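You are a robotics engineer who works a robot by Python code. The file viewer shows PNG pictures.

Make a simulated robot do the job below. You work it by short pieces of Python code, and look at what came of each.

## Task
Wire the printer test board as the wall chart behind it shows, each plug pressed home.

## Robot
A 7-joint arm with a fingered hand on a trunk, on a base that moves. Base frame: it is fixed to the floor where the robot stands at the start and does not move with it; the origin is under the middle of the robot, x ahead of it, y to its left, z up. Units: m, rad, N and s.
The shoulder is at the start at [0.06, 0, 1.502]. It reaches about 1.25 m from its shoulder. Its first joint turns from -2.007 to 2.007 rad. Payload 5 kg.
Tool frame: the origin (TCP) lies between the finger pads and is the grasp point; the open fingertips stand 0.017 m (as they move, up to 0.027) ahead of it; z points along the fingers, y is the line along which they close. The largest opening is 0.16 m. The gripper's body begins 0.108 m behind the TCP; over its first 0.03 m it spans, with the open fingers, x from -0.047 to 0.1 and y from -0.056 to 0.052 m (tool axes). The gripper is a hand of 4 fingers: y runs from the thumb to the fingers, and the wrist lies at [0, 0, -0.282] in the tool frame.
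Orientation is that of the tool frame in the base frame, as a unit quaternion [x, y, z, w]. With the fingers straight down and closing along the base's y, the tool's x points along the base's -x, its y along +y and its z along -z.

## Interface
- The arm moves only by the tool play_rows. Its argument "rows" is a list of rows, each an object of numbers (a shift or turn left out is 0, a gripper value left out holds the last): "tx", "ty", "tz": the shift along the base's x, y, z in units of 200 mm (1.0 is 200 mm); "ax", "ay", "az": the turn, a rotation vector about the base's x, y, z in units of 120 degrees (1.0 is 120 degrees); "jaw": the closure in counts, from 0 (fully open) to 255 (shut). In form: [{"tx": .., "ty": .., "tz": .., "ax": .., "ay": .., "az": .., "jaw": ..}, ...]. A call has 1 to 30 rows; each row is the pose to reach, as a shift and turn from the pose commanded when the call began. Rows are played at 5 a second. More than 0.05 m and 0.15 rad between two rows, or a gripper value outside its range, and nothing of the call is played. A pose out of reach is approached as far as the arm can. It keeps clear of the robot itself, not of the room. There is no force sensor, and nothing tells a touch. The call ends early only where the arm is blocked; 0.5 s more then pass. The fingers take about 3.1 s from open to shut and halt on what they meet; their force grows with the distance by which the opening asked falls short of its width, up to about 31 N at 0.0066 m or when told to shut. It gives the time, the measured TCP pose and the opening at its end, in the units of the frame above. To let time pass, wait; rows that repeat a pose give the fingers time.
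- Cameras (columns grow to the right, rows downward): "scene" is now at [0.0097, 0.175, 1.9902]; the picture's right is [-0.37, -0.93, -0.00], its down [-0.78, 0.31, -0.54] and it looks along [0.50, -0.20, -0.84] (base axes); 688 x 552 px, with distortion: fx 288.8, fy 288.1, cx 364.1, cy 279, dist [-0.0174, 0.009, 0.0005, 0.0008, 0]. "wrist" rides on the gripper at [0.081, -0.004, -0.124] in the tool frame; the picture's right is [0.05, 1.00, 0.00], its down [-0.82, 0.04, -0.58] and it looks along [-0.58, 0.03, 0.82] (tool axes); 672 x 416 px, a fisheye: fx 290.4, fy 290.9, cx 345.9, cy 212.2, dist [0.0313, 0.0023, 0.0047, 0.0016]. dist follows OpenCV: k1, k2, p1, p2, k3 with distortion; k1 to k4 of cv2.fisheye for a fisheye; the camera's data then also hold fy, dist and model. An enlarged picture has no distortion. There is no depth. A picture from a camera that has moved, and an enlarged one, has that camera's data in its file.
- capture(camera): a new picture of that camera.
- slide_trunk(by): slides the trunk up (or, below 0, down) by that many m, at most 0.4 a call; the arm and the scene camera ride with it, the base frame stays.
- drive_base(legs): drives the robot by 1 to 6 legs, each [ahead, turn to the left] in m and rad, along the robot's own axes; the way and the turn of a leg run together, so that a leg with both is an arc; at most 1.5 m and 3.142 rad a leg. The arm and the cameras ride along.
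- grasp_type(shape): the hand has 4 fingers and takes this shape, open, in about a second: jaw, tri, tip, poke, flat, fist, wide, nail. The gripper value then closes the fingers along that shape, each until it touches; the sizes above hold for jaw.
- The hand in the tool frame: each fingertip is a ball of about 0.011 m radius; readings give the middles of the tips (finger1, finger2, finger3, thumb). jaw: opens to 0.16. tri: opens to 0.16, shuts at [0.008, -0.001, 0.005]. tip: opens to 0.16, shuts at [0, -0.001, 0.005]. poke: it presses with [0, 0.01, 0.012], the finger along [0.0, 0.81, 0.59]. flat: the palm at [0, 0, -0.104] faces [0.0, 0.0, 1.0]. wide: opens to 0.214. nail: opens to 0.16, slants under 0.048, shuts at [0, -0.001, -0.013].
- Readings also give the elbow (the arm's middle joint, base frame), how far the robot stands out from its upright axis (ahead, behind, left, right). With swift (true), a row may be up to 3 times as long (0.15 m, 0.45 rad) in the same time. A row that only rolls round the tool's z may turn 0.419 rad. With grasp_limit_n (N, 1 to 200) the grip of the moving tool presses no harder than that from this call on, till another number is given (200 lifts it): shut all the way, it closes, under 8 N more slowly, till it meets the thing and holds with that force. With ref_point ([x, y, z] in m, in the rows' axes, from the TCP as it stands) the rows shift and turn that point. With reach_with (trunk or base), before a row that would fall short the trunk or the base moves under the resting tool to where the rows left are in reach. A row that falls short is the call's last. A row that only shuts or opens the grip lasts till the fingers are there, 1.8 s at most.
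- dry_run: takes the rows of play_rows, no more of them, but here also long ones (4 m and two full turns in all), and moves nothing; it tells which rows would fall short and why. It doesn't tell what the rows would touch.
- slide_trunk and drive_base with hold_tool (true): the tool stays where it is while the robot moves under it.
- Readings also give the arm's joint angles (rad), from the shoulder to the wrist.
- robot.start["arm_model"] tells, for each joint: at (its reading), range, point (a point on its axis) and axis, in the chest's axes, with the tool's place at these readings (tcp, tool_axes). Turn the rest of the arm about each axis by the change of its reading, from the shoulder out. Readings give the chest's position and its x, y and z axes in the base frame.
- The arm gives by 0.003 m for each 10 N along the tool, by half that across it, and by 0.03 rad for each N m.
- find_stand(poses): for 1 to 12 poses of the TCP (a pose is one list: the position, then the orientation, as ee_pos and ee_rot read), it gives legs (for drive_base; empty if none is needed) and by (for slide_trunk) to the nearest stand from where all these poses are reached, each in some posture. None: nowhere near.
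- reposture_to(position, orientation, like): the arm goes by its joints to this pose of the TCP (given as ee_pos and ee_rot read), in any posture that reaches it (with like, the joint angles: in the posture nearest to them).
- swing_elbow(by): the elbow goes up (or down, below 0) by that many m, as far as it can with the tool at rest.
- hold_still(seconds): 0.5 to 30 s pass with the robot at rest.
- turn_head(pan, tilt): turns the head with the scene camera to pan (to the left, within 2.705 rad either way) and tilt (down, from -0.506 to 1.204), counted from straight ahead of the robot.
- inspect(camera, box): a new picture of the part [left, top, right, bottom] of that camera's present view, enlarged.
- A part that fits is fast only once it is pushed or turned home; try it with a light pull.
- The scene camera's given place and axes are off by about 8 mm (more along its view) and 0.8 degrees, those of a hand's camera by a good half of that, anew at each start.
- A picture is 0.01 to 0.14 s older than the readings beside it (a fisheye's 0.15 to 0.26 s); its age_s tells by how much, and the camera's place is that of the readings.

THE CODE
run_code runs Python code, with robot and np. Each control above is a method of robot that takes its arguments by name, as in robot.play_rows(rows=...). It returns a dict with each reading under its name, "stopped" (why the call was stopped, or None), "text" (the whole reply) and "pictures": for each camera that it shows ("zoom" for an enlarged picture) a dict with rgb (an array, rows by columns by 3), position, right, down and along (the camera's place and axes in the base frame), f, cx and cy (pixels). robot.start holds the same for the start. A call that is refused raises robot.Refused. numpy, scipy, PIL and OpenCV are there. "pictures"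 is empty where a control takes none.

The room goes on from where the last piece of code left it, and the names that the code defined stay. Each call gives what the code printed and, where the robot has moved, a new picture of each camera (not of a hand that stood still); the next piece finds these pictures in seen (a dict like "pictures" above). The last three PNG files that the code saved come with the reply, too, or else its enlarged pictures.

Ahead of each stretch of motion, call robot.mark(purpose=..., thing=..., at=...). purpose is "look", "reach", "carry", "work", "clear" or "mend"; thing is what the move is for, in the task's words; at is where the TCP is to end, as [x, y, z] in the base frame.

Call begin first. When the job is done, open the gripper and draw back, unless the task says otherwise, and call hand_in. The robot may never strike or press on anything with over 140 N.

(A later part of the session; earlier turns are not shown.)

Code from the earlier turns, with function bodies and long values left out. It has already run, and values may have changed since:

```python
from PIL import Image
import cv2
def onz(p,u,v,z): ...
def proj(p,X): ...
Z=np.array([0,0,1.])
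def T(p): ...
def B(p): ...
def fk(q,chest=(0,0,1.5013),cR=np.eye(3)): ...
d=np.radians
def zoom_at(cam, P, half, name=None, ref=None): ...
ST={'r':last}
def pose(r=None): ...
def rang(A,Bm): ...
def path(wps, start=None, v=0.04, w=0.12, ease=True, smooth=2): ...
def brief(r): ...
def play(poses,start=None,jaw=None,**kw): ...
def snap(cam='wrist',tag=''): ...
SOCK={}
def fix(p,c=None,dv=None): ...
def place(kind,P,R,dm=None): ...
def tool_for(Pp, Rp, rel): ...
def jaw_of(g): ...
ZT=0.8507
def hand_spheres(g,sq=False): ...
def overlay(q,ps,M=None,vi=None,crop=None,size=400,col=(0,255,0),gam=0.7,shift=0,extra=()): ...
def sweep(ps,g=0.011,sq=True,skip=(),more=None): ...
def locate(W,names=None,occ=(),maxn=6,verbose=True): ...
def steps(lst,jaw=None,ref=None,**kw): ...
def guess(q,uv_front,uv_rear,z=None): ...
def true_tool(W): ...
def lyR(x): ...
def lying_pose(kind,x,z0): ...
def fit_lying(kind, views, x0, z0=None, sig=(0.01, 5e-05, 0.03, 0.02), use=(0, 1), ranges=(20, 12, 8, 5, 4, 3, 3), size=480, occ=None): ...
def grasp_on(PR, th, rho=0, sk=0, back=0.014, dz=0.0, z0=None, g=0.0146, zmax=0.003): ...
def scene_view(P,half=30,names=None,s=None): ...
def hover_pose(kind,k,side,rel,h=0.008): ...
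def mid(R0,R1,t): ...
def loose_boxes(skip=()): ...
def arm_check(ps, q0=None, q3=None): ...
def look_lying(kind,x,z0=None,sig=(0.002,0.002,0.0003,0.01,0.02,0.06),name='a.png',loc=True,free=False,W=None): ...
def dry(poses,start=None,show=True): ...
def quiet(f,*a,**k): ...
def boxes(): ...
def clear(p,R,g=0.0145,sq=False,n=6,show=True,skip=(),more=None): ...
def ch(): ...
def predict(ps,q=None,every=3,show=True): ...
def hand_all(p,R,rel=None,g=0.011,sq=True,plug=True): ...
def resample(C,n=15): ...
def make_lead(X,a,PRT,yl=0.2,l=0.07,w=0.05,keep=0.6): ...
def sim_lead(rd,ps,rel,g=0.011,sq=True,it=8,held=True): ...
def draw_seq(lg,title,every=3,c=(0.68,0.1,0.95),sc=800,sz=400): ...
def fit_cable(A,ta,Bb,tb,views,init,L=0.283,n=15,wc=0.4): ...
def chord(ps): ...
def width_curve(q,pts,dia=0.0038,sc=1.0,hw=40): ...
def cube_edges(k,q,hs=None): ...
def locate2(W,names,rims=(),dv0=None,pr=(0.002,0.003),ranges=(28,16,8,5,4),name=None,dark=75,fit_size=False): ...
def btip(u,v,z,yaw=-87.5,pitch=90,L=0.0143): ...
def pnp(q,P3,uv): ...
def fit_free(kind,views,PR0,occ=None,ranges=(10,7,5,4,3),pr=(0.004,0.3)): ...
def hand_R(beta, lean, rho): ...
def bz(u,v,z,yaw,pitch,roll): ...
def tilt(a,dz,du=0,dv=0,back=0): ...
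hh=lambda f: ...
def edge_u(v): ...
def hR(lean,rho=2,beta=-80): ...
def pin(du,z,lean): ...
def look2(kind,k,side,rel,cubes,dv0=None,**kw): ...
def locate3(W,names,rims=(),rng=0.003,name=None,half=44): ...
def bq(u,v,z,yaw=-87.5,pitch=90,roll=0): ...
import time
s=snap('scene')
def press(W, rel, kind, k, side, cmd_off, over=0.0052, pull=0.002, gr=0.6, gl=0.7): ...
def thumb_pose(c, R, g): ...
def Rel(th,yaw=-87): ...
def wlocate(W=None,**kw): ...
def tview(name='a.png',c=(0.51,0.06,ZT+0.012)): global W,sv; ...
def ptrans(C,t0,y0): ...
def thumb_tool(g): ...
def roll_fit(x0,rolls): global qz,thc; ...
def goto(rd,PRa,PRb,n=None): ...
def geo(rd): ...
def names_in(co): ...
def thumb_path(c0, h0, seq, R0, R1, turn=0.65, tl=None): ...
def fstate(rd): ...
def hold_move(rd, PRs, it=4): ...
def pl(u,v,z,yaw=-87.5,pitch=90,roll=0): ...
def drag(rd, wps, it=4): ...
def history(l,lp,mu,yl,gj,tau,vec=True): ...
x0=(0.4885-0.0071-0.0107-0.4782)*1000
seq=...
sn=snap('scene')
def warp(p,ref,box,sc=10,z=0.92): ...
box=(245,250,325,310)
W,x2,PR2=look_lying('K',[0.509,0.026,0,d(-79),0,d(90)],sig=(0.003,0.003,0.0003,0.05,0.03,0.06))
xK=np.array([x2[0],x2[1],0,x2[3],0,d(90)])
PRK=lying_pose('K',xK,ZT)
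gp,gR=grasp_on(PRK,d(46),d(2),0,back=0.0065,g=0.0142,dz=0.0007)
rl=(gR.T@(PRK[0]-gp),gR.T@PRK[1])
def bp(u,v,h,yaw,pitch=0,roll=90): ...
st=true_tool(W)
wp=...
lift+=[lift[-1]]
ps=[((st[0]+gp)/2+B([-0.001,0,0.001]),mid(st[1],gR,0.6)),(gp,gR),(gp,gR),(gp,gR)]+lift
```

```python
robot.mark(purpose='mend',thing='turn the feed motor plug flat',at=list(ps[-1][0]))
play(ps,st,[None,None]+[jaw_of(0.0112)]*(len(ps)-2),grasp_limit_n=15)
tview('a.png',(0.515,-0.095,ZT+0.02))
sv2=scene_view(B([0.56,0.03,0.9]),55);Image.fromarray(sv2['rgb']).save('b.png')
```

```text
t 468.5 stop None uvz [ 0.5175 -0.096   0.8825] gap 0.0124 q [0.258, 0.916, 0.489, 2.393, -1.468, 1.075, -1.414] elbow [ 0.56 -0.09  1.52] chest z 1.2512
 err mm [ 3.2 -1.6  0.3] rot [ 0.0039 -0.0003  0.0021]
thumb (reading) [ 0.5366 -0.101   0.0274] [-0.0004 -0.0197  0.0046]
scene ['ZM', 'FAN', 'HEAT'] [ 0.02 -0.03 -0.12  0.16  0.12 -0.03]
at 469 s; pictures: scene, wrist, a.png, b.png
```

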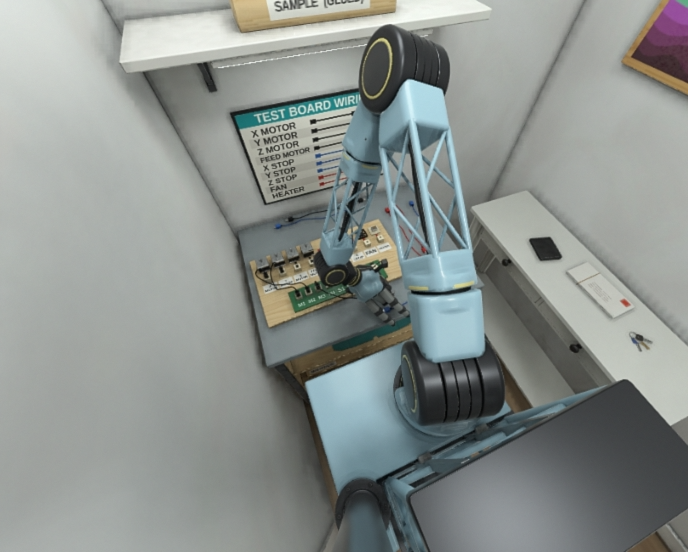

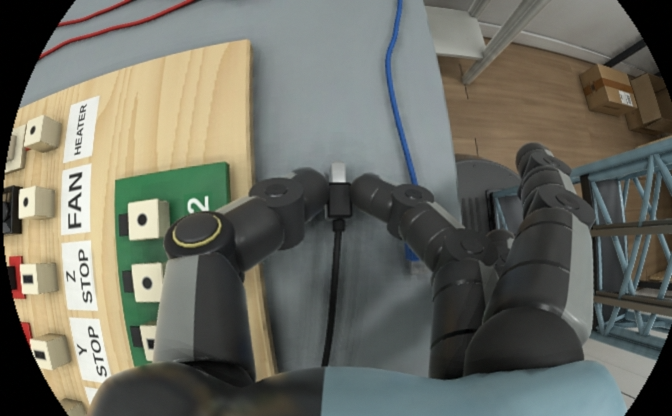

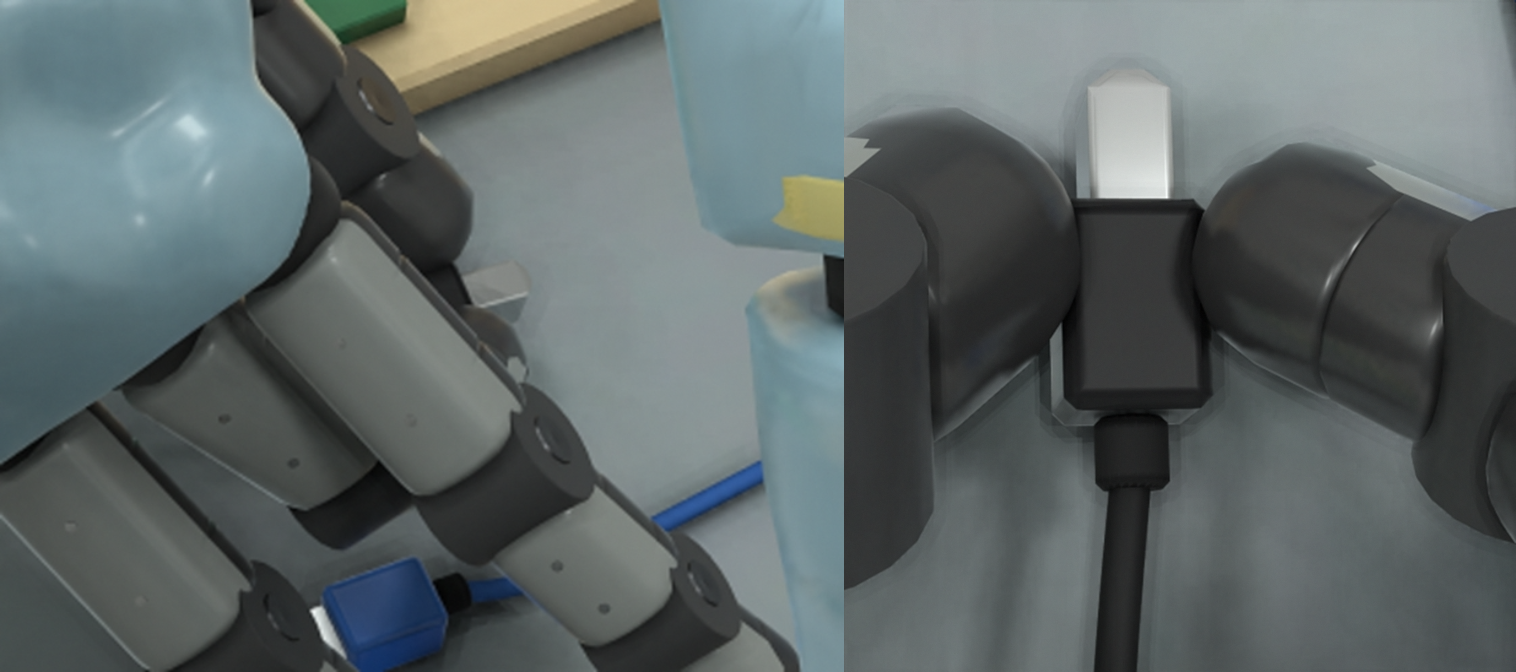

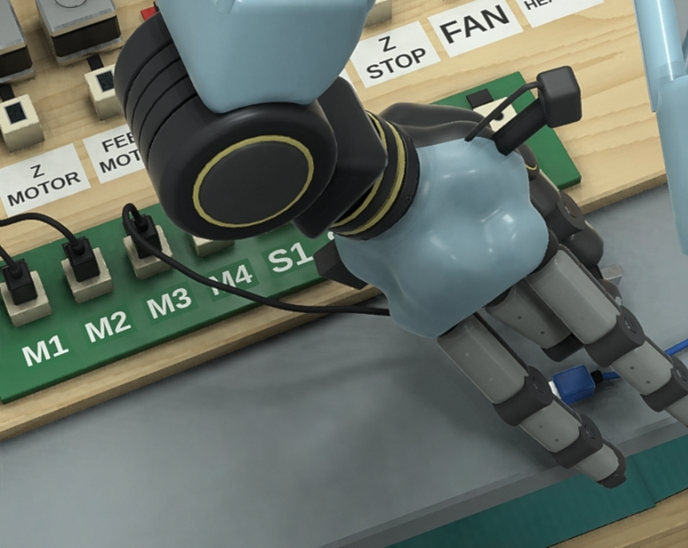

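```python
steps([(0,0,-0.002),(0,0,-0.002),(0,0,-0.002)],jaw=jaw_of(0.027));time.sleep(0.6)
tview('a.png',(0.515,-0.06,ZT+0.01))
sv2=scene_view(B([0.56,0.03,0.9]),55);Image.fromarray(sv2['rgb']).save('b.png')
```

```text
t 469.6 stop None uvz [ 0.5161 -0.0943  0.88  ] gap 0.0243 q [0.255, 0.923, 0.487, 2.389, -1.47, 1.075, -1.41] elbow [ 0.56 -0.09  1.52] chest z 1.2512
thumb (reading) [ 0.5412 -0.0999  0.0254] [ 0.     -0.0257  0.004 ]
scene ['ZM', 'FAN', 'HEAT'] [ 0.02 -0.04 -0.12  0.18  0.14  0.02]
at 470 s; pictures: scene, wrist, a.png, b.png
```

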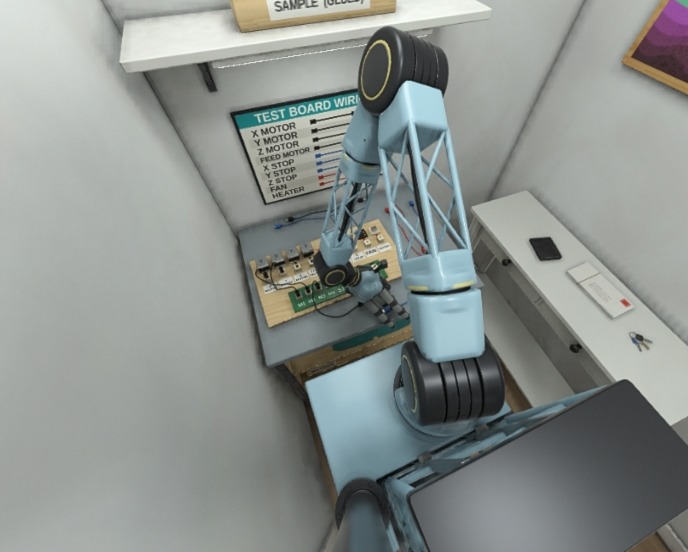

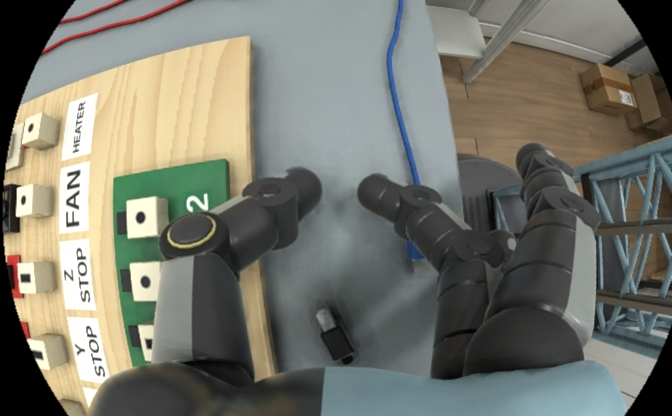

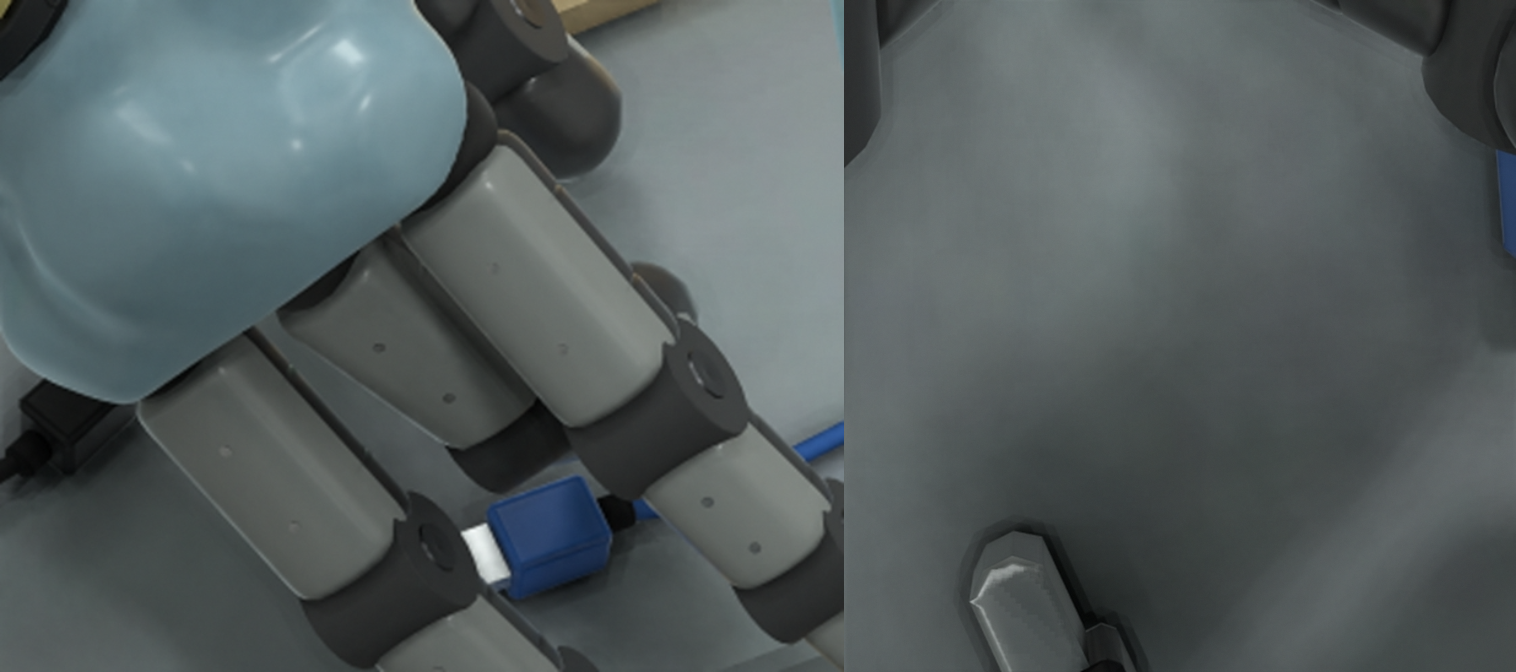

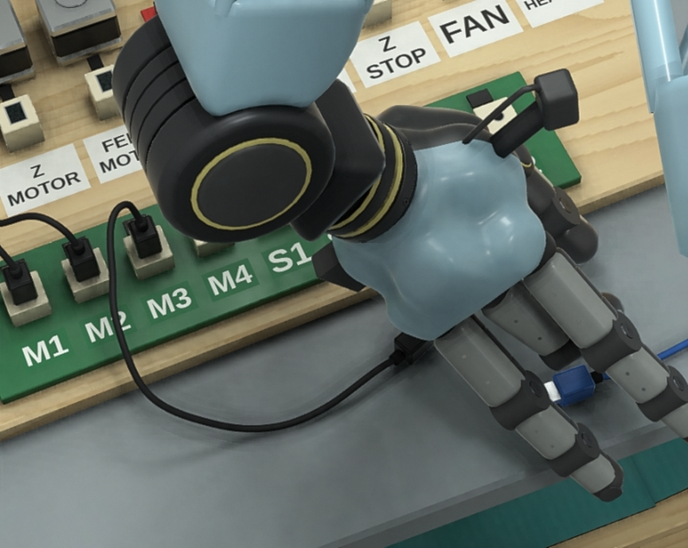

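```python
locate(W);wz=zoom_at('wrist',B([0.515,-0.01,ZT+0.007]),56,None,W);qz=fix(wz,None,W['dv']);qw=fix(W,None,W['dv'])
a,yw=guess(qw,(331,330),(343,356));print(a,np.degrees(yw))
x,PR,rms,M=fit_lying('K',[qz],[a[0],a[1],0,yw,0,d(90)],sig=(0.01,0.00005,0.03,0.05));print(np.round(x[:2],4),np.round(np.degrees(x[3:]),1),rms)
Image.fromarray(overlay(qz,place('K',*PR),size=500)).save('a.png');xK=x.copy();PRK=PR
pa=[(133,210),(122,206),(114,225),(112,270),(116,315),(128,360),(150,398),(195,421),(250,429),(305,419),(345,395),(385,366)]
Bb=T(PRK[0]-PRK[1][:,0]*0.026)
C_=fit_cable(SOCK['M3']+[0,0,0.026],np.array([0,0,1.]),Bb,T(PRK[1][:,0]),[(sv2,pa)],[SOCK['M3']+[0,0,0.026],(0.61,0.135,0.935),(0.575,0.155,0.90),(0.535,0.155,0.865),(0.505,0.12,0.853),(0.497,0.06,0.854),Bb],L=0.277)
print(np.round(C_,3),ptrans(C_,np.array([0,0,1.]),[1,0,0]))
```

```text
cam  P1:24/0.07 P2:20/0.12 HEAT:24/0.11 dv [-0.24  0.2  -0.95 -1.28  0.37  0.94] sd [0.19 0.33 0.41]
[ 0.5292 -0.0199] -71.68241814889933
[ 0.5295 -0.0199] [-69.3  -1.   91.8] 0.7268082904628579
cost 12.7
[[0.625 0.125 0.913]
 [0.621 0.137 0.928]
 [0.604 0.146 0.922]
 [0.588 0.151 0.912]
 [0.571 0.155 0.902]
 [0.554 0.155 0.891]
 [0.538 0.149 0.881]
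 [0.525 0.137 0.873]
 [0.515 0.121 0.867]
 [0.509 0.102 0.862]
 [0.507 0.083 0.859]
 [0.509 0.063 0.858]
 [0.513 0.043 0.859]
 [0.518 0.024 0.859]
 [0.52  0.004 0.858]] -15.867841893249071
at 470 s; pictures: a.png
```

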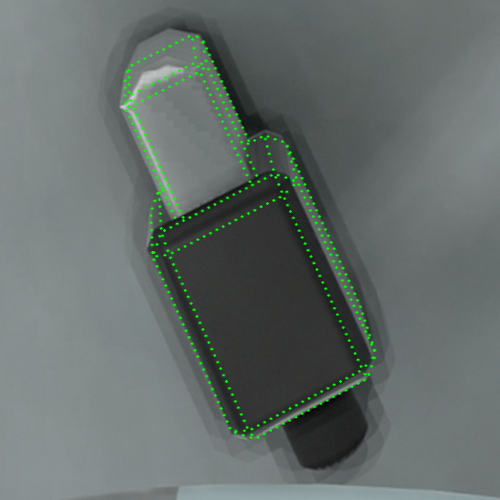

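```python
pa=[(134,210),(126,207),(125,222),(140,243),(170,263),(215,285),(270,303),(330,310),(385,312)]
Bb2=np.array([0.520,-0.078,0.873]);tb=np.array([-0.12,-0.99,-0.05])
C2=fit_cable(SOCK['M3']+[0,0,0.026],np.array([0,0,1.]),Bb2,tb,[(sv2,pa)],[SOCK['M3']+[0,0,0.026],(0.612,0.13,0.93),(0.585,0.11,0.905),(0.56,0.06,0.88),(0.535,0.0,0.87),Bb2],L=0.277)
print(np.round(C2,3),ptrans(C2,np.array([0,0,1.]),[1,0,0]))
gp,gR=grasp_on(PRK,d(47),d(1),0,back=0.012,g=0.0142,dz=0.0003);clear(gp,gR,0.024,False,more=loose_boxes())
p0,R0=true_tool(W);hv=(gp+Z*0.012,gR)
ps=path([(p0*0.5+hv[0]*0.5+Z*0.008,mid(R0,gR,0.6)),hv],(p0,R0),v=0.03);ps+=[ps[-1]];sweep(ps,0.025,False,more=loose_boxes());predict(ps);print(dry(ps,(p0,R0)))
```

```text
cost 8.2
[[ 0.625  0.125  0.913]
 [ 0.62   0.132  0.931]
 [ 0.6    0.13   0.931]
 [ 0.585  0.118  0.926]
 [ 0.573  0.105  0.919]
 [ 0.563  0.089  0.911]
 [ 0.554  0.073  0.904]
 [ 0.547  0.055  0.898]
 [ 0.541  0.037  0.893]
 [ 0.536  0.019  0.888]
 [ 0.532 -0.     0.885]
 [ 0.529 -0.02   0.881]
 [ 0.526 -0.039  0.878]
 [ 0.523 -0.058  0.875]
 [ 0.52  -0.078  0.873]] 56.44372670248326
  pinch over axis mm 4.6, finger3 over table mm -8.0, hand elevation 46
   [(0.5, 'thtip', 'table'), (0.6, 'f2tip', 'table'), (2.5, 'thdip', 'board'), (11.0, 'thm', 'pcb'), (13.3, 'f3m', 'table'), (30.0, 'f2dip', 'B0Lb')]
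  min clearance [((8.2, 'thtip', 'board'), 6), ((8.2, 'thtip', 'board'), 7), ((9.7, 'thtip', 'board'), 5)]
0 [ 0.24  0.92  0.49  2.4  -1.49  1.08 -1.41] [ 0.56 -0.08  1.53] 
3 [ 0.11  0.93  0.51  2.48 -1.64  1.15 -1.34] [ 0.57 -0.02  1.52] 
6 [ 0.    0.98  0.52  2.5  -1.73  1.22 -1.29] [0.59 0.02 1.5 ] 
7 [ 0.    0.98  0.52  2.5  -1.73  1.22 -1.29] [0.59 0.02 1.5 ] 
  elbow max v 0.02 max u 0.59  min q6 1.08  q7 -1.41..-1.29  q5 -1.73..-1.49
True
at 470 s; pictures: scene, wrist
```

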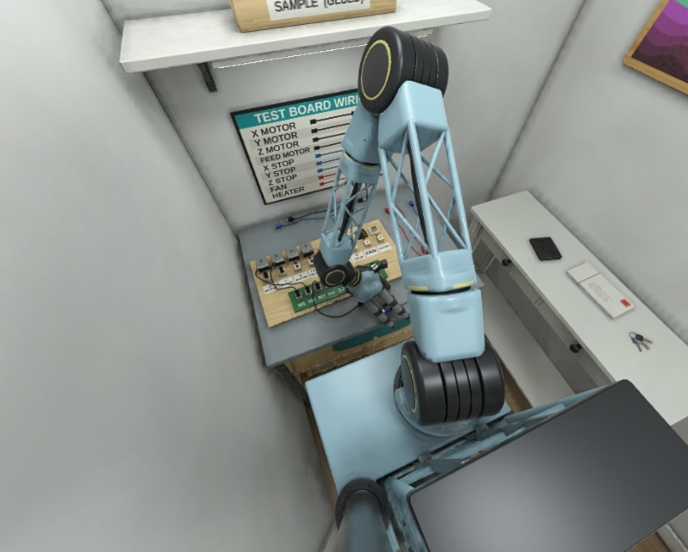

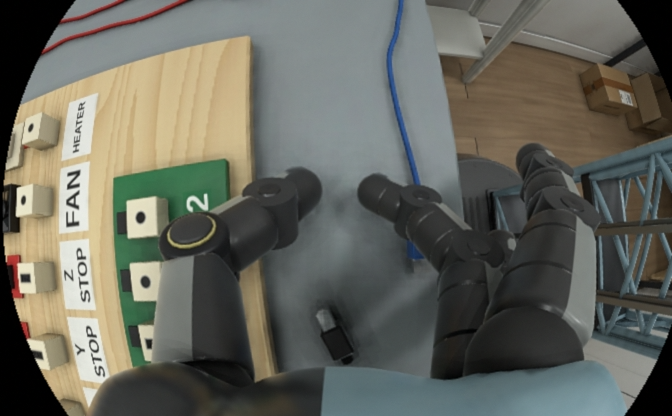

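```python
robot.mark(purpose='mend',thing='turn the feed motor plug flat',at=list(gp))
play(ps,(p0,R0),jaw_of(0.024));time.sleep(0.4)
W,x2,PR2=look_lying('K',xK,sig=(0.002,0.002,0.0003,0.03,0.03,0.05))
xK=np.array([x2[0],x2[1],0,x2[3],0,d(90)]);PRK=lying_pose('K',xK,ZT)
gp,gR=grasp_on(PRK,d(47),d(1),0,back=0.012,g=0.0142,dz=0.0003);rl=(gR.T@(PRK[0]-gp),gR.T@PRK[1]);gp=gp+B([-0.0015,0,0])
st=true_tool(W)
wp=[bp(xK[0]-0.003,xK[1]-0.004,0.022,np.degrees(xK[3])-3,2),bp(0.515,-0.06,0.028,-88,2),bp(0.508,-0.097,0.019,-99,2)]
lift=path(wp,(gp,gR),v=0.03);lift+=[lift[-1]]
ps=[(gp+Z*0.005,gR),(gp,gR),(gp,gR),(gp,gR)]+lift
for sq,sl in((False,slice(0,5)),(True,slice(5,None))):
    o=[(([x for x in clear(p,R,0.013 if sq else 0.024,sq,show=False,more=loose_boxes()) if not(x[1] in('thtip','f2tip') and x[2]=='table')][0]),i) for i,(p,R) in enumerate(ps[sl])];print(sorted(o)[:3])
print(dry(ps,st),len(ps))
```

```text
t 471.5 stop None uvz [ 0.5222 -0.0067  0.877 ] gap 0.0229 q [0.0, 0.991, 0.517, 2.494, -1.726, 1.225, -1.279] elbow [0.59 0.02 1.49] chest z 1.251
 err mm [-0.7 -1.  -1.6] rot [-0.0018 -0.0049 -0.0064]
cam  S2:20/0.09 S1:32/0.06 S3:26/0.12 M4:24/0.14 P1:23/0.10 P2:24/0.09 dv [-0.25 -0.89 -2.12  1.85 -2.14 -0.39] sd [0.27 0.27 0.21]
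search 0.17 (next 0.17) [ -1.3  -4.9   0.2 -19.4  -5.6  -1.8]
search 0.15 (next 0.15) [  0.   -2.    0.1 -17.2  35.3  -0.8]
plug front [ 0.5357 -0.0163  0.8581] yaw,pitch,roll [-67.6  -0.8  89.7] lift mm -0.3
  pinch over axis mm 5.5, finger3 over table mm -2.9, hand elevation 47
[((-1.2, 'thdip', 'board'), 1), ((-1.2, 'thdip', 'board'), 2), ((-1.2, 'thdip', 'board'), 3)]
[((1.8, 'f3tip', 'table'), 5), ((1.8, 'f3tip', 'table'), 6), ((2.8, 'f3tip', 'table'), 0)]
True 12
at 472 s; pictures: scene, wrist, a.png
```

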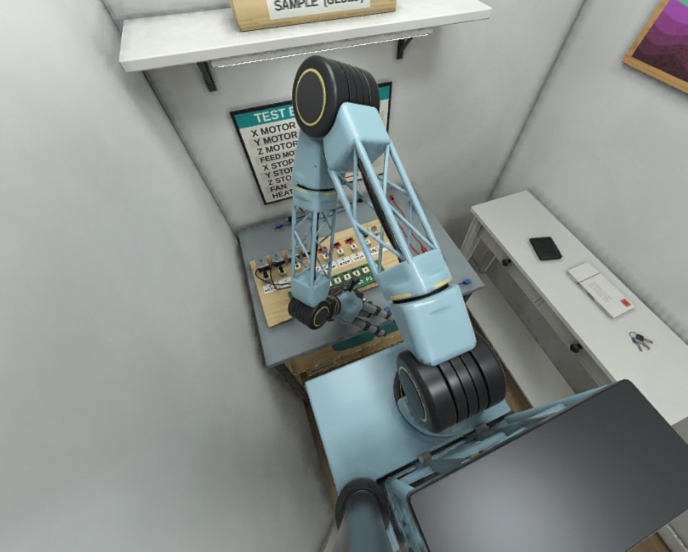

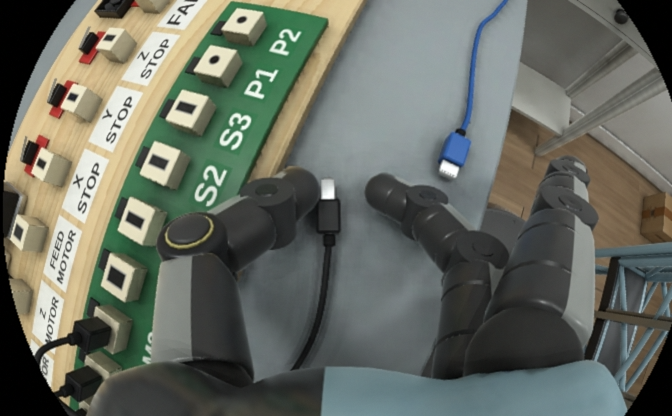

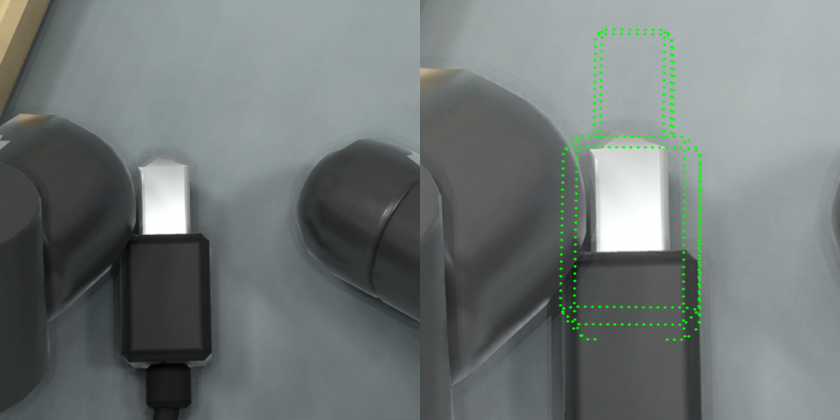

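```python
W,x2,PR2=look_lying('K',[0.531,-0.0045,0,d(-68),0,d(90)],sig=(0.002,0.002,0.0003,0.03,0.03,0.05),W=W)
xK=np.array([x2[0],x2[1],0,x2[3],0,d(90)]);PRK=lying_pose('K',xK,ZT)
gp,gR=grasp_on(PRK,d(47),d(1),0,back=0.012,g=0.0142,dz=0.0003);rl=(gR.T@(PRK[0]-gp),gR.T@PRK[1]);gp=gp+B([-0.002,-0.0007,0])
st=true_tool(W)
wp=[bp(xK[0]-0.004,xK[1]-0.005,0.022,np.degrees(xK[3])-3,2),bp(0.515,-0.055,0.029,-88,2),bp(0.508,-0.097,0.020,-99,2)]
lift=path(wp,(gp,gR),v=0.03);lift+=[lift[-1]]
ps=[(gp+Z*0.012+B([0.002,-0.002,0]),gR),(gp+Z*0.005+B([0.001,0,0]),gR),(gp,gR),(gp,gR),(gp,gR)]+lift
for sq,sl in((False,slice(0,6)),(True,slice(6,None))):
    o=[(([x for x in clear(p,R,0.013 if sq else 0.023,sq,show=False,more=loose_boxes()) if not(x[1] in('thtip','f2tip') and x[2]=='table')][0]),i) for i,(p,R) in enumerate(ps[sl])];print(sorted(o)[:3])
print(dry(ps,st),len(ps))
```

```text
cam  S2:23/0.12 S1:32/0.08 S3:19/0.04 M4:19/0.03 P1:20/0.09 P2:21/0.06 dv [-0.13 -1.1  -2.16  1.24 -2.36 -1.22] sd [0.27 0.27 0.21]
search 0.60 (next -) [ 0.6  0.2  0.2  4.6 35.4 23.2]
search 0.59 (next -) [ 0.  -0.   0.2  5.2 -1.8  2. ]
plug front [ 0.5312 -0.0051  0.8579] yaw,pitch,roll [-66.1  -1.4  90.5] lift mm -0.7
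  pinch over axis mm 5.5, finger3 over table mm -2.9, hand elevation 47
[((3.9, 'thdip', 'board'), 2), ((3.9, 'thdip', 'board'), 3), ((3.9, 'thdip', 'board'), 4)]
[((2.4, 'f3tip', 'table'), 5), ((2.4, 'f3tip', 'table'), 6), ((4.3, 'f3tip', 'table'), 4)]
True 13
at 472 s; pictures: scene, wrist, a.png
```

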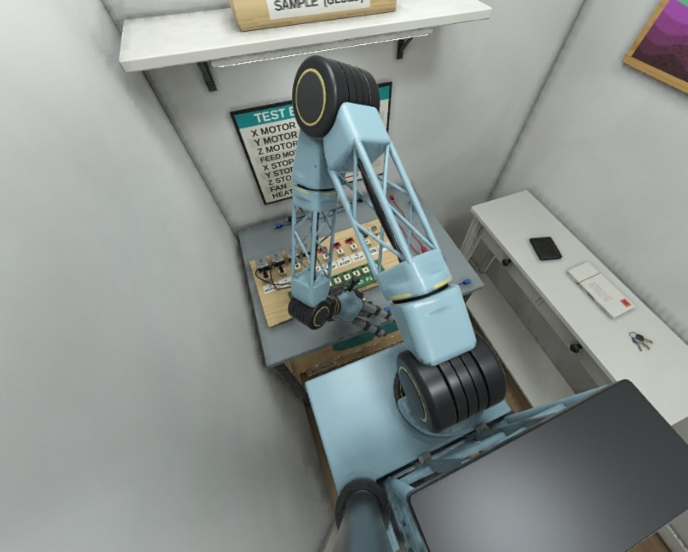

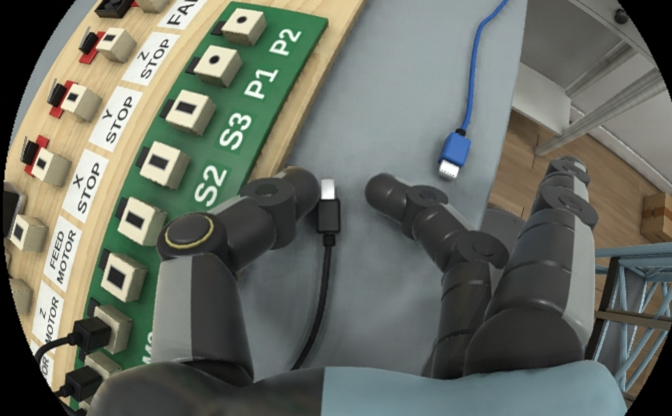

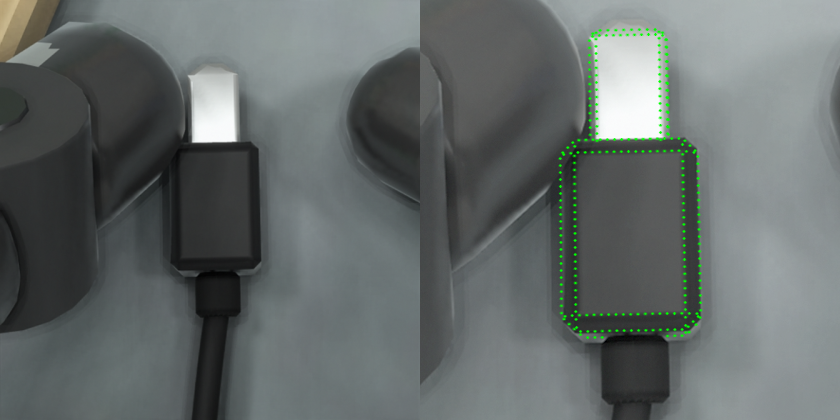

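```python
play(ps,st,[None]*3+[jaw_of(0.0112)]*(len(ps)-3),grasp_limit_n=15);time.sleep(0.3)
s_a=quiet(scene_view,B([0.56,0.05,0.9]),40);w_a=zoom_at('wrist',B([0.51,-0.07,0.87]),90)
robot.mark(purpose='mend',thing='hold the lead drawn out till its curl relaxes',at=list(pose()[0]))
r=robot.hold_still(seconds=28);ST['r']=r;brief(r)
s_b=quiet(scene_view,B([0.56,0.05,0.9]),40);w_b=zoom_at('wrist',B([0.51,-0.07,0.87]),90)
an=lambda a,b:np.dstack([a['rgb'][...,1],b['rgb'][...,1],b['rgb'][...,1]])
Image.fromarray(np.hstack([an(s_a,s_b),cv2.resize(an(w_a,w_b),(548,548))])).save('a.png')
```

```text
t 475.1 stop None uvz [ 0.5108 -0.0803  0.8784] gap 0.0124 q [0.237, 0.941, 0.508, 2.384, -1.442, 1.091, -1.361] elbow [ 0.57 -0.08  1.52] chest z 1.2522
 err mm [ 1.4  1.6 -2.1] rot [0.0019 0.0045 0.0051]
t 503.1 stop None uvz [ 0.5108 -0.0803  0.8784] gap 0.0125 q [0.237, 0.941, 0.508, 2.384, -1.442, 1.091, -1.36] elbow [ 0.57 -0.08  1.52] chest z 1.2522
at 503 s; pictures: scene, wrist, a.png
```

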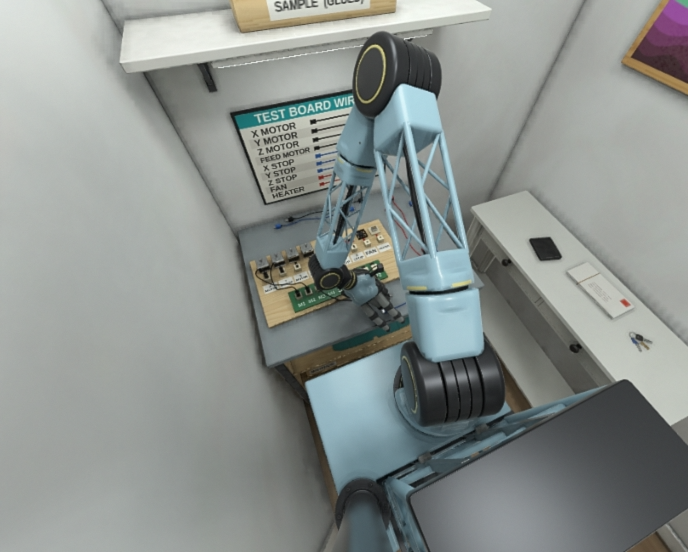

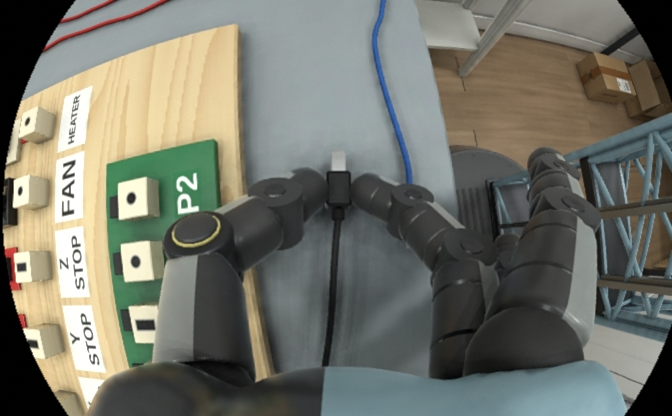

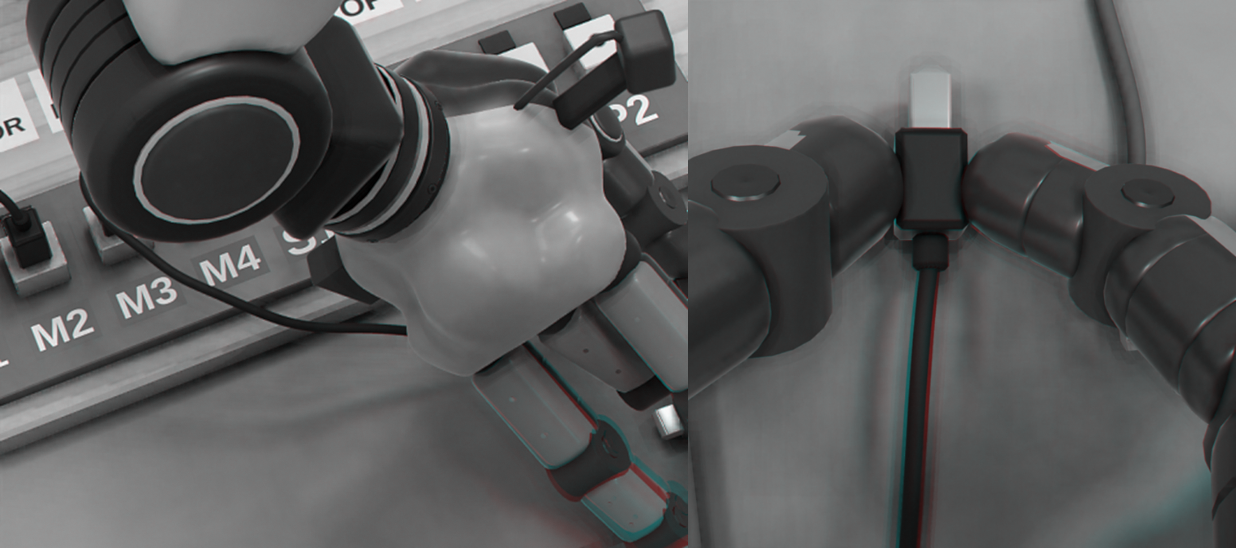

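```python
steps([(0,0,-0.001),(0,0,-0.001),(0,0,-0.001)],jaw=jaw_of(0.027));time.sleep(1.0)
W=snap();wz=zoom_at('wrist',B([0.515,-0.04,ZT]),100,None,W)
sv2=quiet(scene_view,B([0.56,0.03,0.9]),55);Image.fromarray(np.hstack([sv2['rgb'],cv2.resize(wz['rgb'],(sv2['rgb'].shape[0],)*2)])).save('a.png')
```

```text
t 504.2 stop None uvz [ 0.5099 -0.0791  0.8786] gap 0.0244 q [0.236, 0.941, 0.508, 2.386, -1.442, 1.091, -1.358] elbow [ 0.57 -0.08  1.52] chest z 1.2522
at 504 s; pictures: scene, wrist, a.png
```

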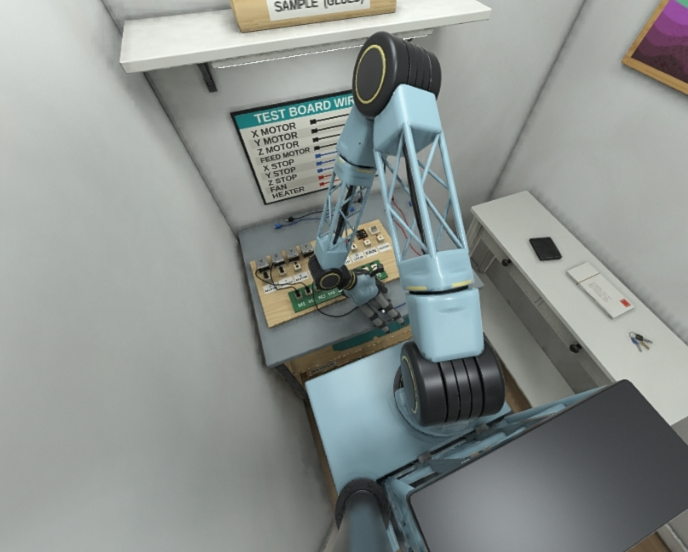

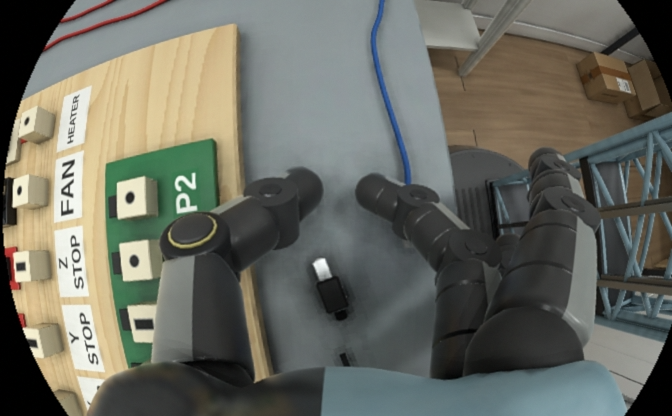

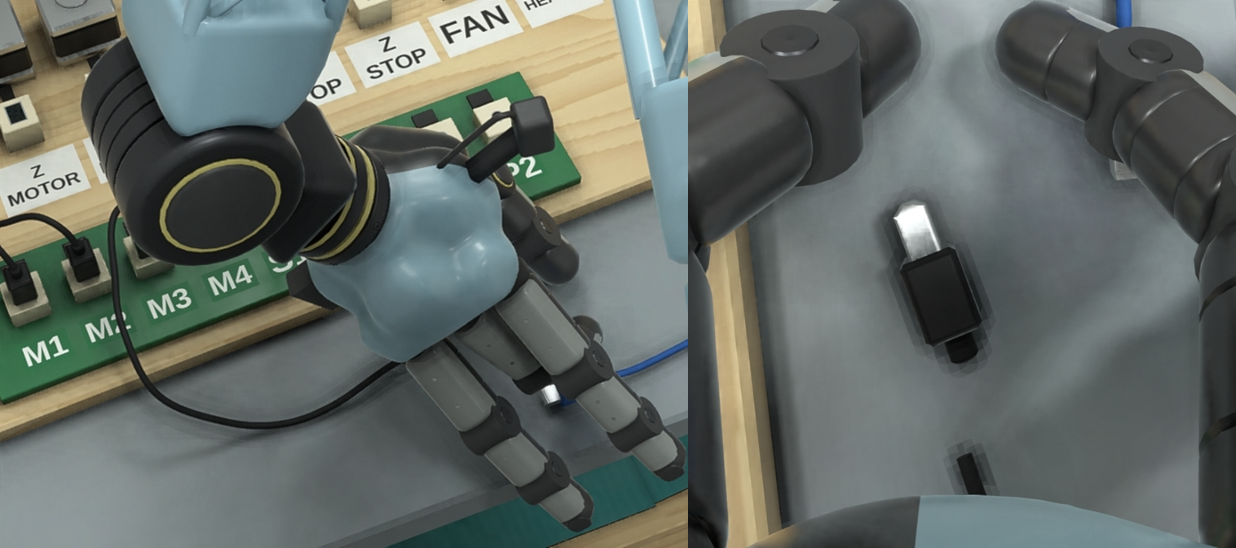

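```python
time.sleep(1.0)
W=snap();print(W.get('age_s'));wz=zoom_at('wrist',B([0.515,-0.02,ZT]),70,'a.png',W)
```

```text
0.174
at 504 s; pictures: a.png
```

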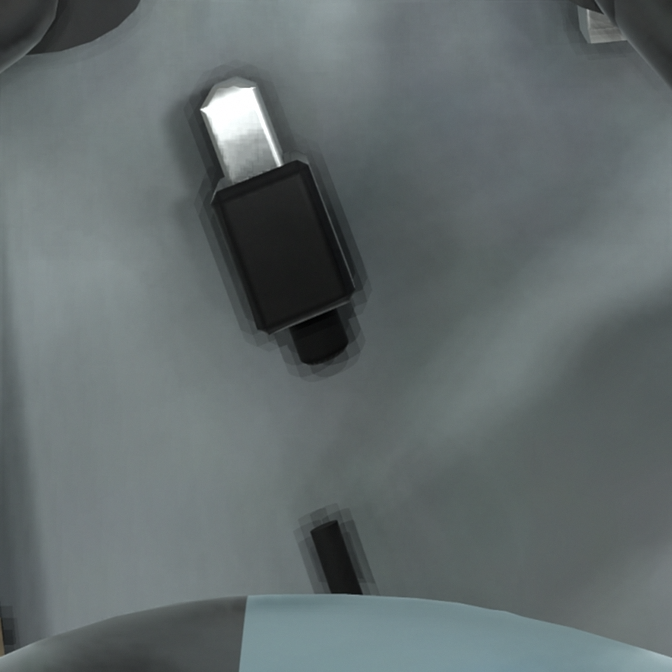

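```python
print({k:v for k,v in boxes().items() if 'lever' in k});r=ST['r'];print('shoulder',T(np.array(r['chest position'])+[0.06,0,0]),r['trunk travel left (down, up)'],r['robot x, y, heading'])
def flipq(q): q=np.array(q,float);q[4]-=np.pi*np.sign(q[4]);q[5]*=-1;q[6]-=np.pi*np.sign(q[6]);return q
qf=flipq(r['joint angles']);print(np.round(qf,2))
PRs=lying_pose('K',[0.497,0.0,0,d(-86),0,d(90)],ZT)
g_=grasp_on(PRs,d(37),d(1),0,back=0.016,g=0.0142);rl=(g_[1].T@(PRs[0]-g_[0]),g_[1].T@PRs[1]);clear(*g_,0.024,False,more=loose_boxes())
hpB=hover_pose('K','FM','R',rl,0.008);hm=hover_pose('K','FM','R',rl,-0.0118)
q1=predict(path([g_]),qf,every=100)
wB=[bp(0.50,-0.008,0.04,-86,6),bp(0.56,-0.05,0.09,-80,28),bp(0.65,-0.045,0.115,-55,48),bp(0.715,0.02,0.11,-20,66),bp(0.738,0.09,0.095,0,85),(hpB[0]+Z*0.015,hpB[1]),hpB]
ps=path(wB,g_,v=0.03);predict(ps,q1);sweep(ps[2:],0.012,True,more=loose_boxes());arm_check(ps)
print('chord',max(np.linalg.norm(T(p+R@(rl[0]-rl[1][:,0]*0.026))-SOCK['M3']-[0,0,0.026]) for p,R in ps))
for h in(0,0.003,0.006): print(h,clear(hm[0]+Z*h,hm[1],0.012,True,show=False,skip=('FM',))[:4],clear(hm[0]+Z*h,hm[1],0.02,False,show=False,skip=('FM',))[:3])
```

```text
{'leverXS': (array([0.7901, 0.0461, 0.8   ]), array([0.8001, 0.0701, 0.8826])), 'leverYS': (array([ 0.792 , -0.0099,  0.8   ]), array([0.802 , 0.0141, 0.8826])), 'leverZS': (array([ 0.794 , -0.0659,  0.8   ]), array([ 0.804 , -0.0419,  0.8826]))}
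shoulder [0.1498 0.012  1.2522] [-0.608, 0.382] [0.0905, -0.0179, -0.194]
[ 0.24  0.94  0.51  2.39  1.7  -1.09  1.78]
  pinch over axis mm 5.3, finger3 over table mm -8.9, hand elevation 37
   [(0.0, 'thtip', 'table'), (1.9, 'f2tip', 'table'), (11.3, 'thpip', 'board'), (13.1, 'f3pip', 'table'), (15.2, 'thpip', 'pcb'), (44.0, 'body', 'board')]
0 [ 0.19  0.96  0.51  2.39  1.7  -1.12  1.81] [ 0.58 -0.06  1.51] 
4 [-0.1   1.1   0.53  2.32  1.77 -1.33  1.9 ] [0.61 0.07 1.45] 
  elbow max v 0.07 max u 0.61  min q6 -1.33  q7 1.81..1.90  q5 1.70..1.77
0 [-0.07  1.05  0.55  2.35  1.77 -1.3   1.88] [0.6  0.06 1.47] 
3 [ 0.27  0.75  0.66  2.49  1.68 -1.01  1.57] [ 0.51 -0.07  1.6 ] 
6 [ 0.58  0.62  0.77  2.43  1.77 -0.74  1.02] [ 0.43 -0.15  1.64] 
9 [ 0.83  0.71  0.94  2.28  1.99 -0.71  0.38] [ 0.41 -0.23  1.61] 
12 [ 0.86  0.89  1.05  2.1   2.13 -0.9  -0.09] [ 0.44 -0.28  1.55] 
15 [ 0.79  1.04  1.12  1.92  2.22 -1.11 -0.45] [ 0.49 -0.29  1.49] 
18 [ 0.61  1.2   1.11  1.66  2.31 -1.41 -0.72] [ 0.56 -0.24  1.42] 
21 [ 0.44  1.34  1.07  1.42  2.35 -1.61 -0.86] [ 0.61 -0.17  1.35] 
22 [ 0.44  1.35  1.07  1.42  2.34 -1.6  -0.86] [ 0.61 -0.17  1.34] 
  elbow max v 0.06 max u 0.61  min q6 -1.61  q7 -0.86..1.88  q5 1.68..2.35
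  min clearance [((17.1, 'f1tip', 'leverYS'), 20), ((23.8, 'f1tip', 'YS'), 19), ((38.6, 'f1tip', 'YS'), 18)]
  wrist max z near shelf 1.264 max u 0.92 max v 0.236
chord 0.17198442792713461
0 [(5.3, 'f1tip', 'leverYS'), (7.6, 'f1tip', 'swYS'), (8.5, 'f1tip', 'board'), (10.4, 'f1tip', 'YS')] [(7.9, 'f1tip', 'leverYS'), (10.6, 'thdip', 'motZM'), (12.5, 'f2dip', 'motFM')]
0.003 [(6.2, 'f1tip', 'leverYS'), (10.3, 'f1tip', 'swYS'), (10.5, 'f1tip', 'YS'), (11.5, 'f1tip', 'board')] [(10.9, 'f1tip', 'leverYS'), (12.8, 'thdip', 'motZM'), (14.5, 'f2dip', 'motFM')]
0.006 [(7.5, 'f1tip', 'leverYS'), (10.9, 'f1tip', 'YS'), (13.1, 'f1tip', 'swYS'), (14.5, 'f1tip', 'board')] [(13.9, 'f1tip', 'leverYS'), (15.2, 'thdip', 'motZM'), (16.7, 'f2dip', 'motFM')]
at 504 s; pictures: none, as the robot has not moved
```

```python
p0,R0=pose();pA=(B([0.57,-0.06,1.10]),Rel(88,-90))
ps=path([(p0+B([0.003,0.008,0.04]),mid(R0,pA[1],0.1)),pA],(p0,R0));qA=predict(ps);sweep(ps,0.026,False,more=loose_boxes());print(dry(ps,(p0,R0)))
pB_=(B([0.535,-0.025,1.08]),Rel(72,-82));qB=predict(path([pB_],pA),flipq(qA),every=100)
c_,cR_=ch();S_=[fk(qA+(qB-qA)*t,c_,cR_)[:2] for t in np.linspace(0,1,21)];sweep(S_,0.026,False)
print(np.round([T(p) for p,R in S_[::2]],2).tolist());nm,c,rad=hand_spheres(0.026,False);X=np.concatenate([T(p+c@R.T) for p,R in S_]);print(X.min(0),X.max(0))
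```

```text
0 [ 0.26  0.89  0.53  2.41 -1.42  1.07 -1.39] [ 0.56 -0.08  1.54] 
3 [ 0.55  0.58  0.74  2.48 -1.23  0.85 -1.79] [ 0.42 -0.13  1.65] 
6 [ 1.05  0.41  1.11  2.42 -0.8   0.72 -2.43] [ 0.29 -0.17  1.7 ] 
8 [ 1.22  0.43  1.25  2.37 -0.68  0.75 -2.6 ] [ 0.27 -0.19  1.7 ] 
  elbow max v -0.08 max u 0.56  min q6 0.72  q7 -2.60..-1.39  q5 -1.42..-0.68
  min clearance [((17.2, 'f2tip', 'B0L'), 0), ((48.2, 'f2tip', 'B0L'), 1), ((75.8, 'thtip', 'pcb'), 2)]
True
0 [ 1.18  0.41  1.24  2.39  2.44 -0.74  0.58] [ 0.27 -0.18  1.71] 
4 [ 0.86  0.35  1.12  2.49  2.19 -0.79  0.9 ] [ 0.3  -0.11  1.72] 
  elbow max v -0.11 max u 0.30  min q6 -0.79  q7 0.58..0.90  q5 2.19..2.44
  min clearance [((143.6, 'f1tip', 'leftwall'), 7), ((145.2, 'f1tip', 'leftwall'), 6), ((158.7, 'f3tip', 'leftwall'), 5)]
[[0.57, -0.06, 1.1], [0.58, 0.01, 1.1], [0.6, 0.07, 1.11], [0.63, 0.11, 1.13], [0.67, 0.12, 1.14], [0.69, 0.11, 1.14], [0.7, 0.08, 1.13], [0.69, 0.05, 1.12], [0.66, 0.01, 1.1], [0.61, -0.01, 1.09], [0.53, -0.03, 1.08]]
[ 0.4071 -0.1414  1.0743] [0.7997 0.2167 1.3818]
at 504 s; pictures: scene, wrist
```

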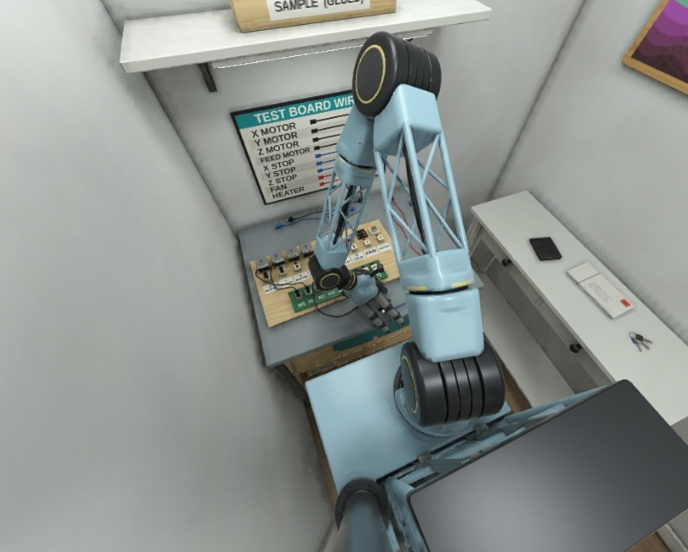

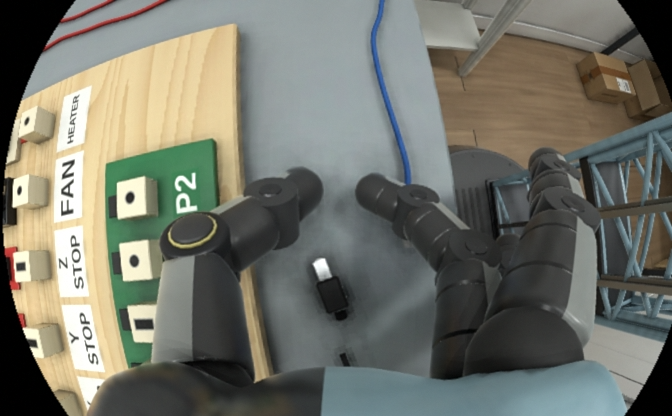

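```python
pA=(B([0.565,-0.07,1.03]),Rel(78,-92))
ps=path([(p0+B([0.003,0.006,0.04]),mid(R0,pA[1],0.1)),pA],(p0,R0));qA=predict(ps,every=100)
if dry(ps,(p0,R0)):
    robot.mark(purpose='mend',thing='turn the wrist over for the feed motor plug',at=list(pA[0]))
    play(ps,(p0,R0));time.sleep(0.4)
    W=snap();wz=zoom_at('wrist',B([0.525,0.02,ZT]),70,'a.png',W)
    pB_=(B([0.535,-0.03,1.02]),Rel(66,-82));qA=np.array(ST['r']['joint angles']);qB=predict(path([pB_]),flipq(qA),every=100)
    c_,cR_=ch();S_=[fk(qA+(qB-qA)*t,c_,cR_)[:2] for t in np.linspace(0,1,21)];sweep(S_,0.026,False);X=np.concatenate([T(p+c@R.T) for p,R in S_]);print(X.min(0),X.max(0))
```

```text
0 [ 0.26  0.89  0.53  2.41 -1.42  1.08 -1.39] [ 0.55 -0.08  1.54] 
6 [ 0.84  0.48  0.91  2.42 -1.01  0.71 -2.2 ] [ 0.35 -0.16  1.68] 
  elbow max v -0.08 max u 0.55  min q6 0.71  q7 -2.20..-1.39  q5 -1.42..-1.01
t 506.6 stop None uvz [ 0.5632 -0.0684  1.0264] gap 0.0269 q [0.761, 0.456, 0.826, 2.424, -0.979, 0.668, -2.218] elbow [ 0.35 -0.14  1.69] chest z 1.253
 err mm [-1.8  1.6 -3.6] rot [-0.0007  0.0057 -0.0032]
0 [ 0.72  0.45  0.82  2.44  2.13 -0.68  0.96] [ 0.35 -0.14  1.69] 
4 [ 0.49  0.46  0.78  2.52  1.92 -0.8   1.22] [ 0.39 -0.09  1.69] 
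  elbow max v -0.09 max u 0.39  min q6 -0.80  q7 0.96..1.22  q5 1.92..2.13
  min clearance [((95.6, 'thtip', 'bootM3'), 8), ((96.6, 'thtip', 'bootM3'), 7), ((96.7, 'thtip', 'bootM3'), 9)]
[ 0.4071 -0.1257  1.0114] [0.7682 0.2295 1.3022]
at 507 s; pictures: scene, wrist, a.png
```

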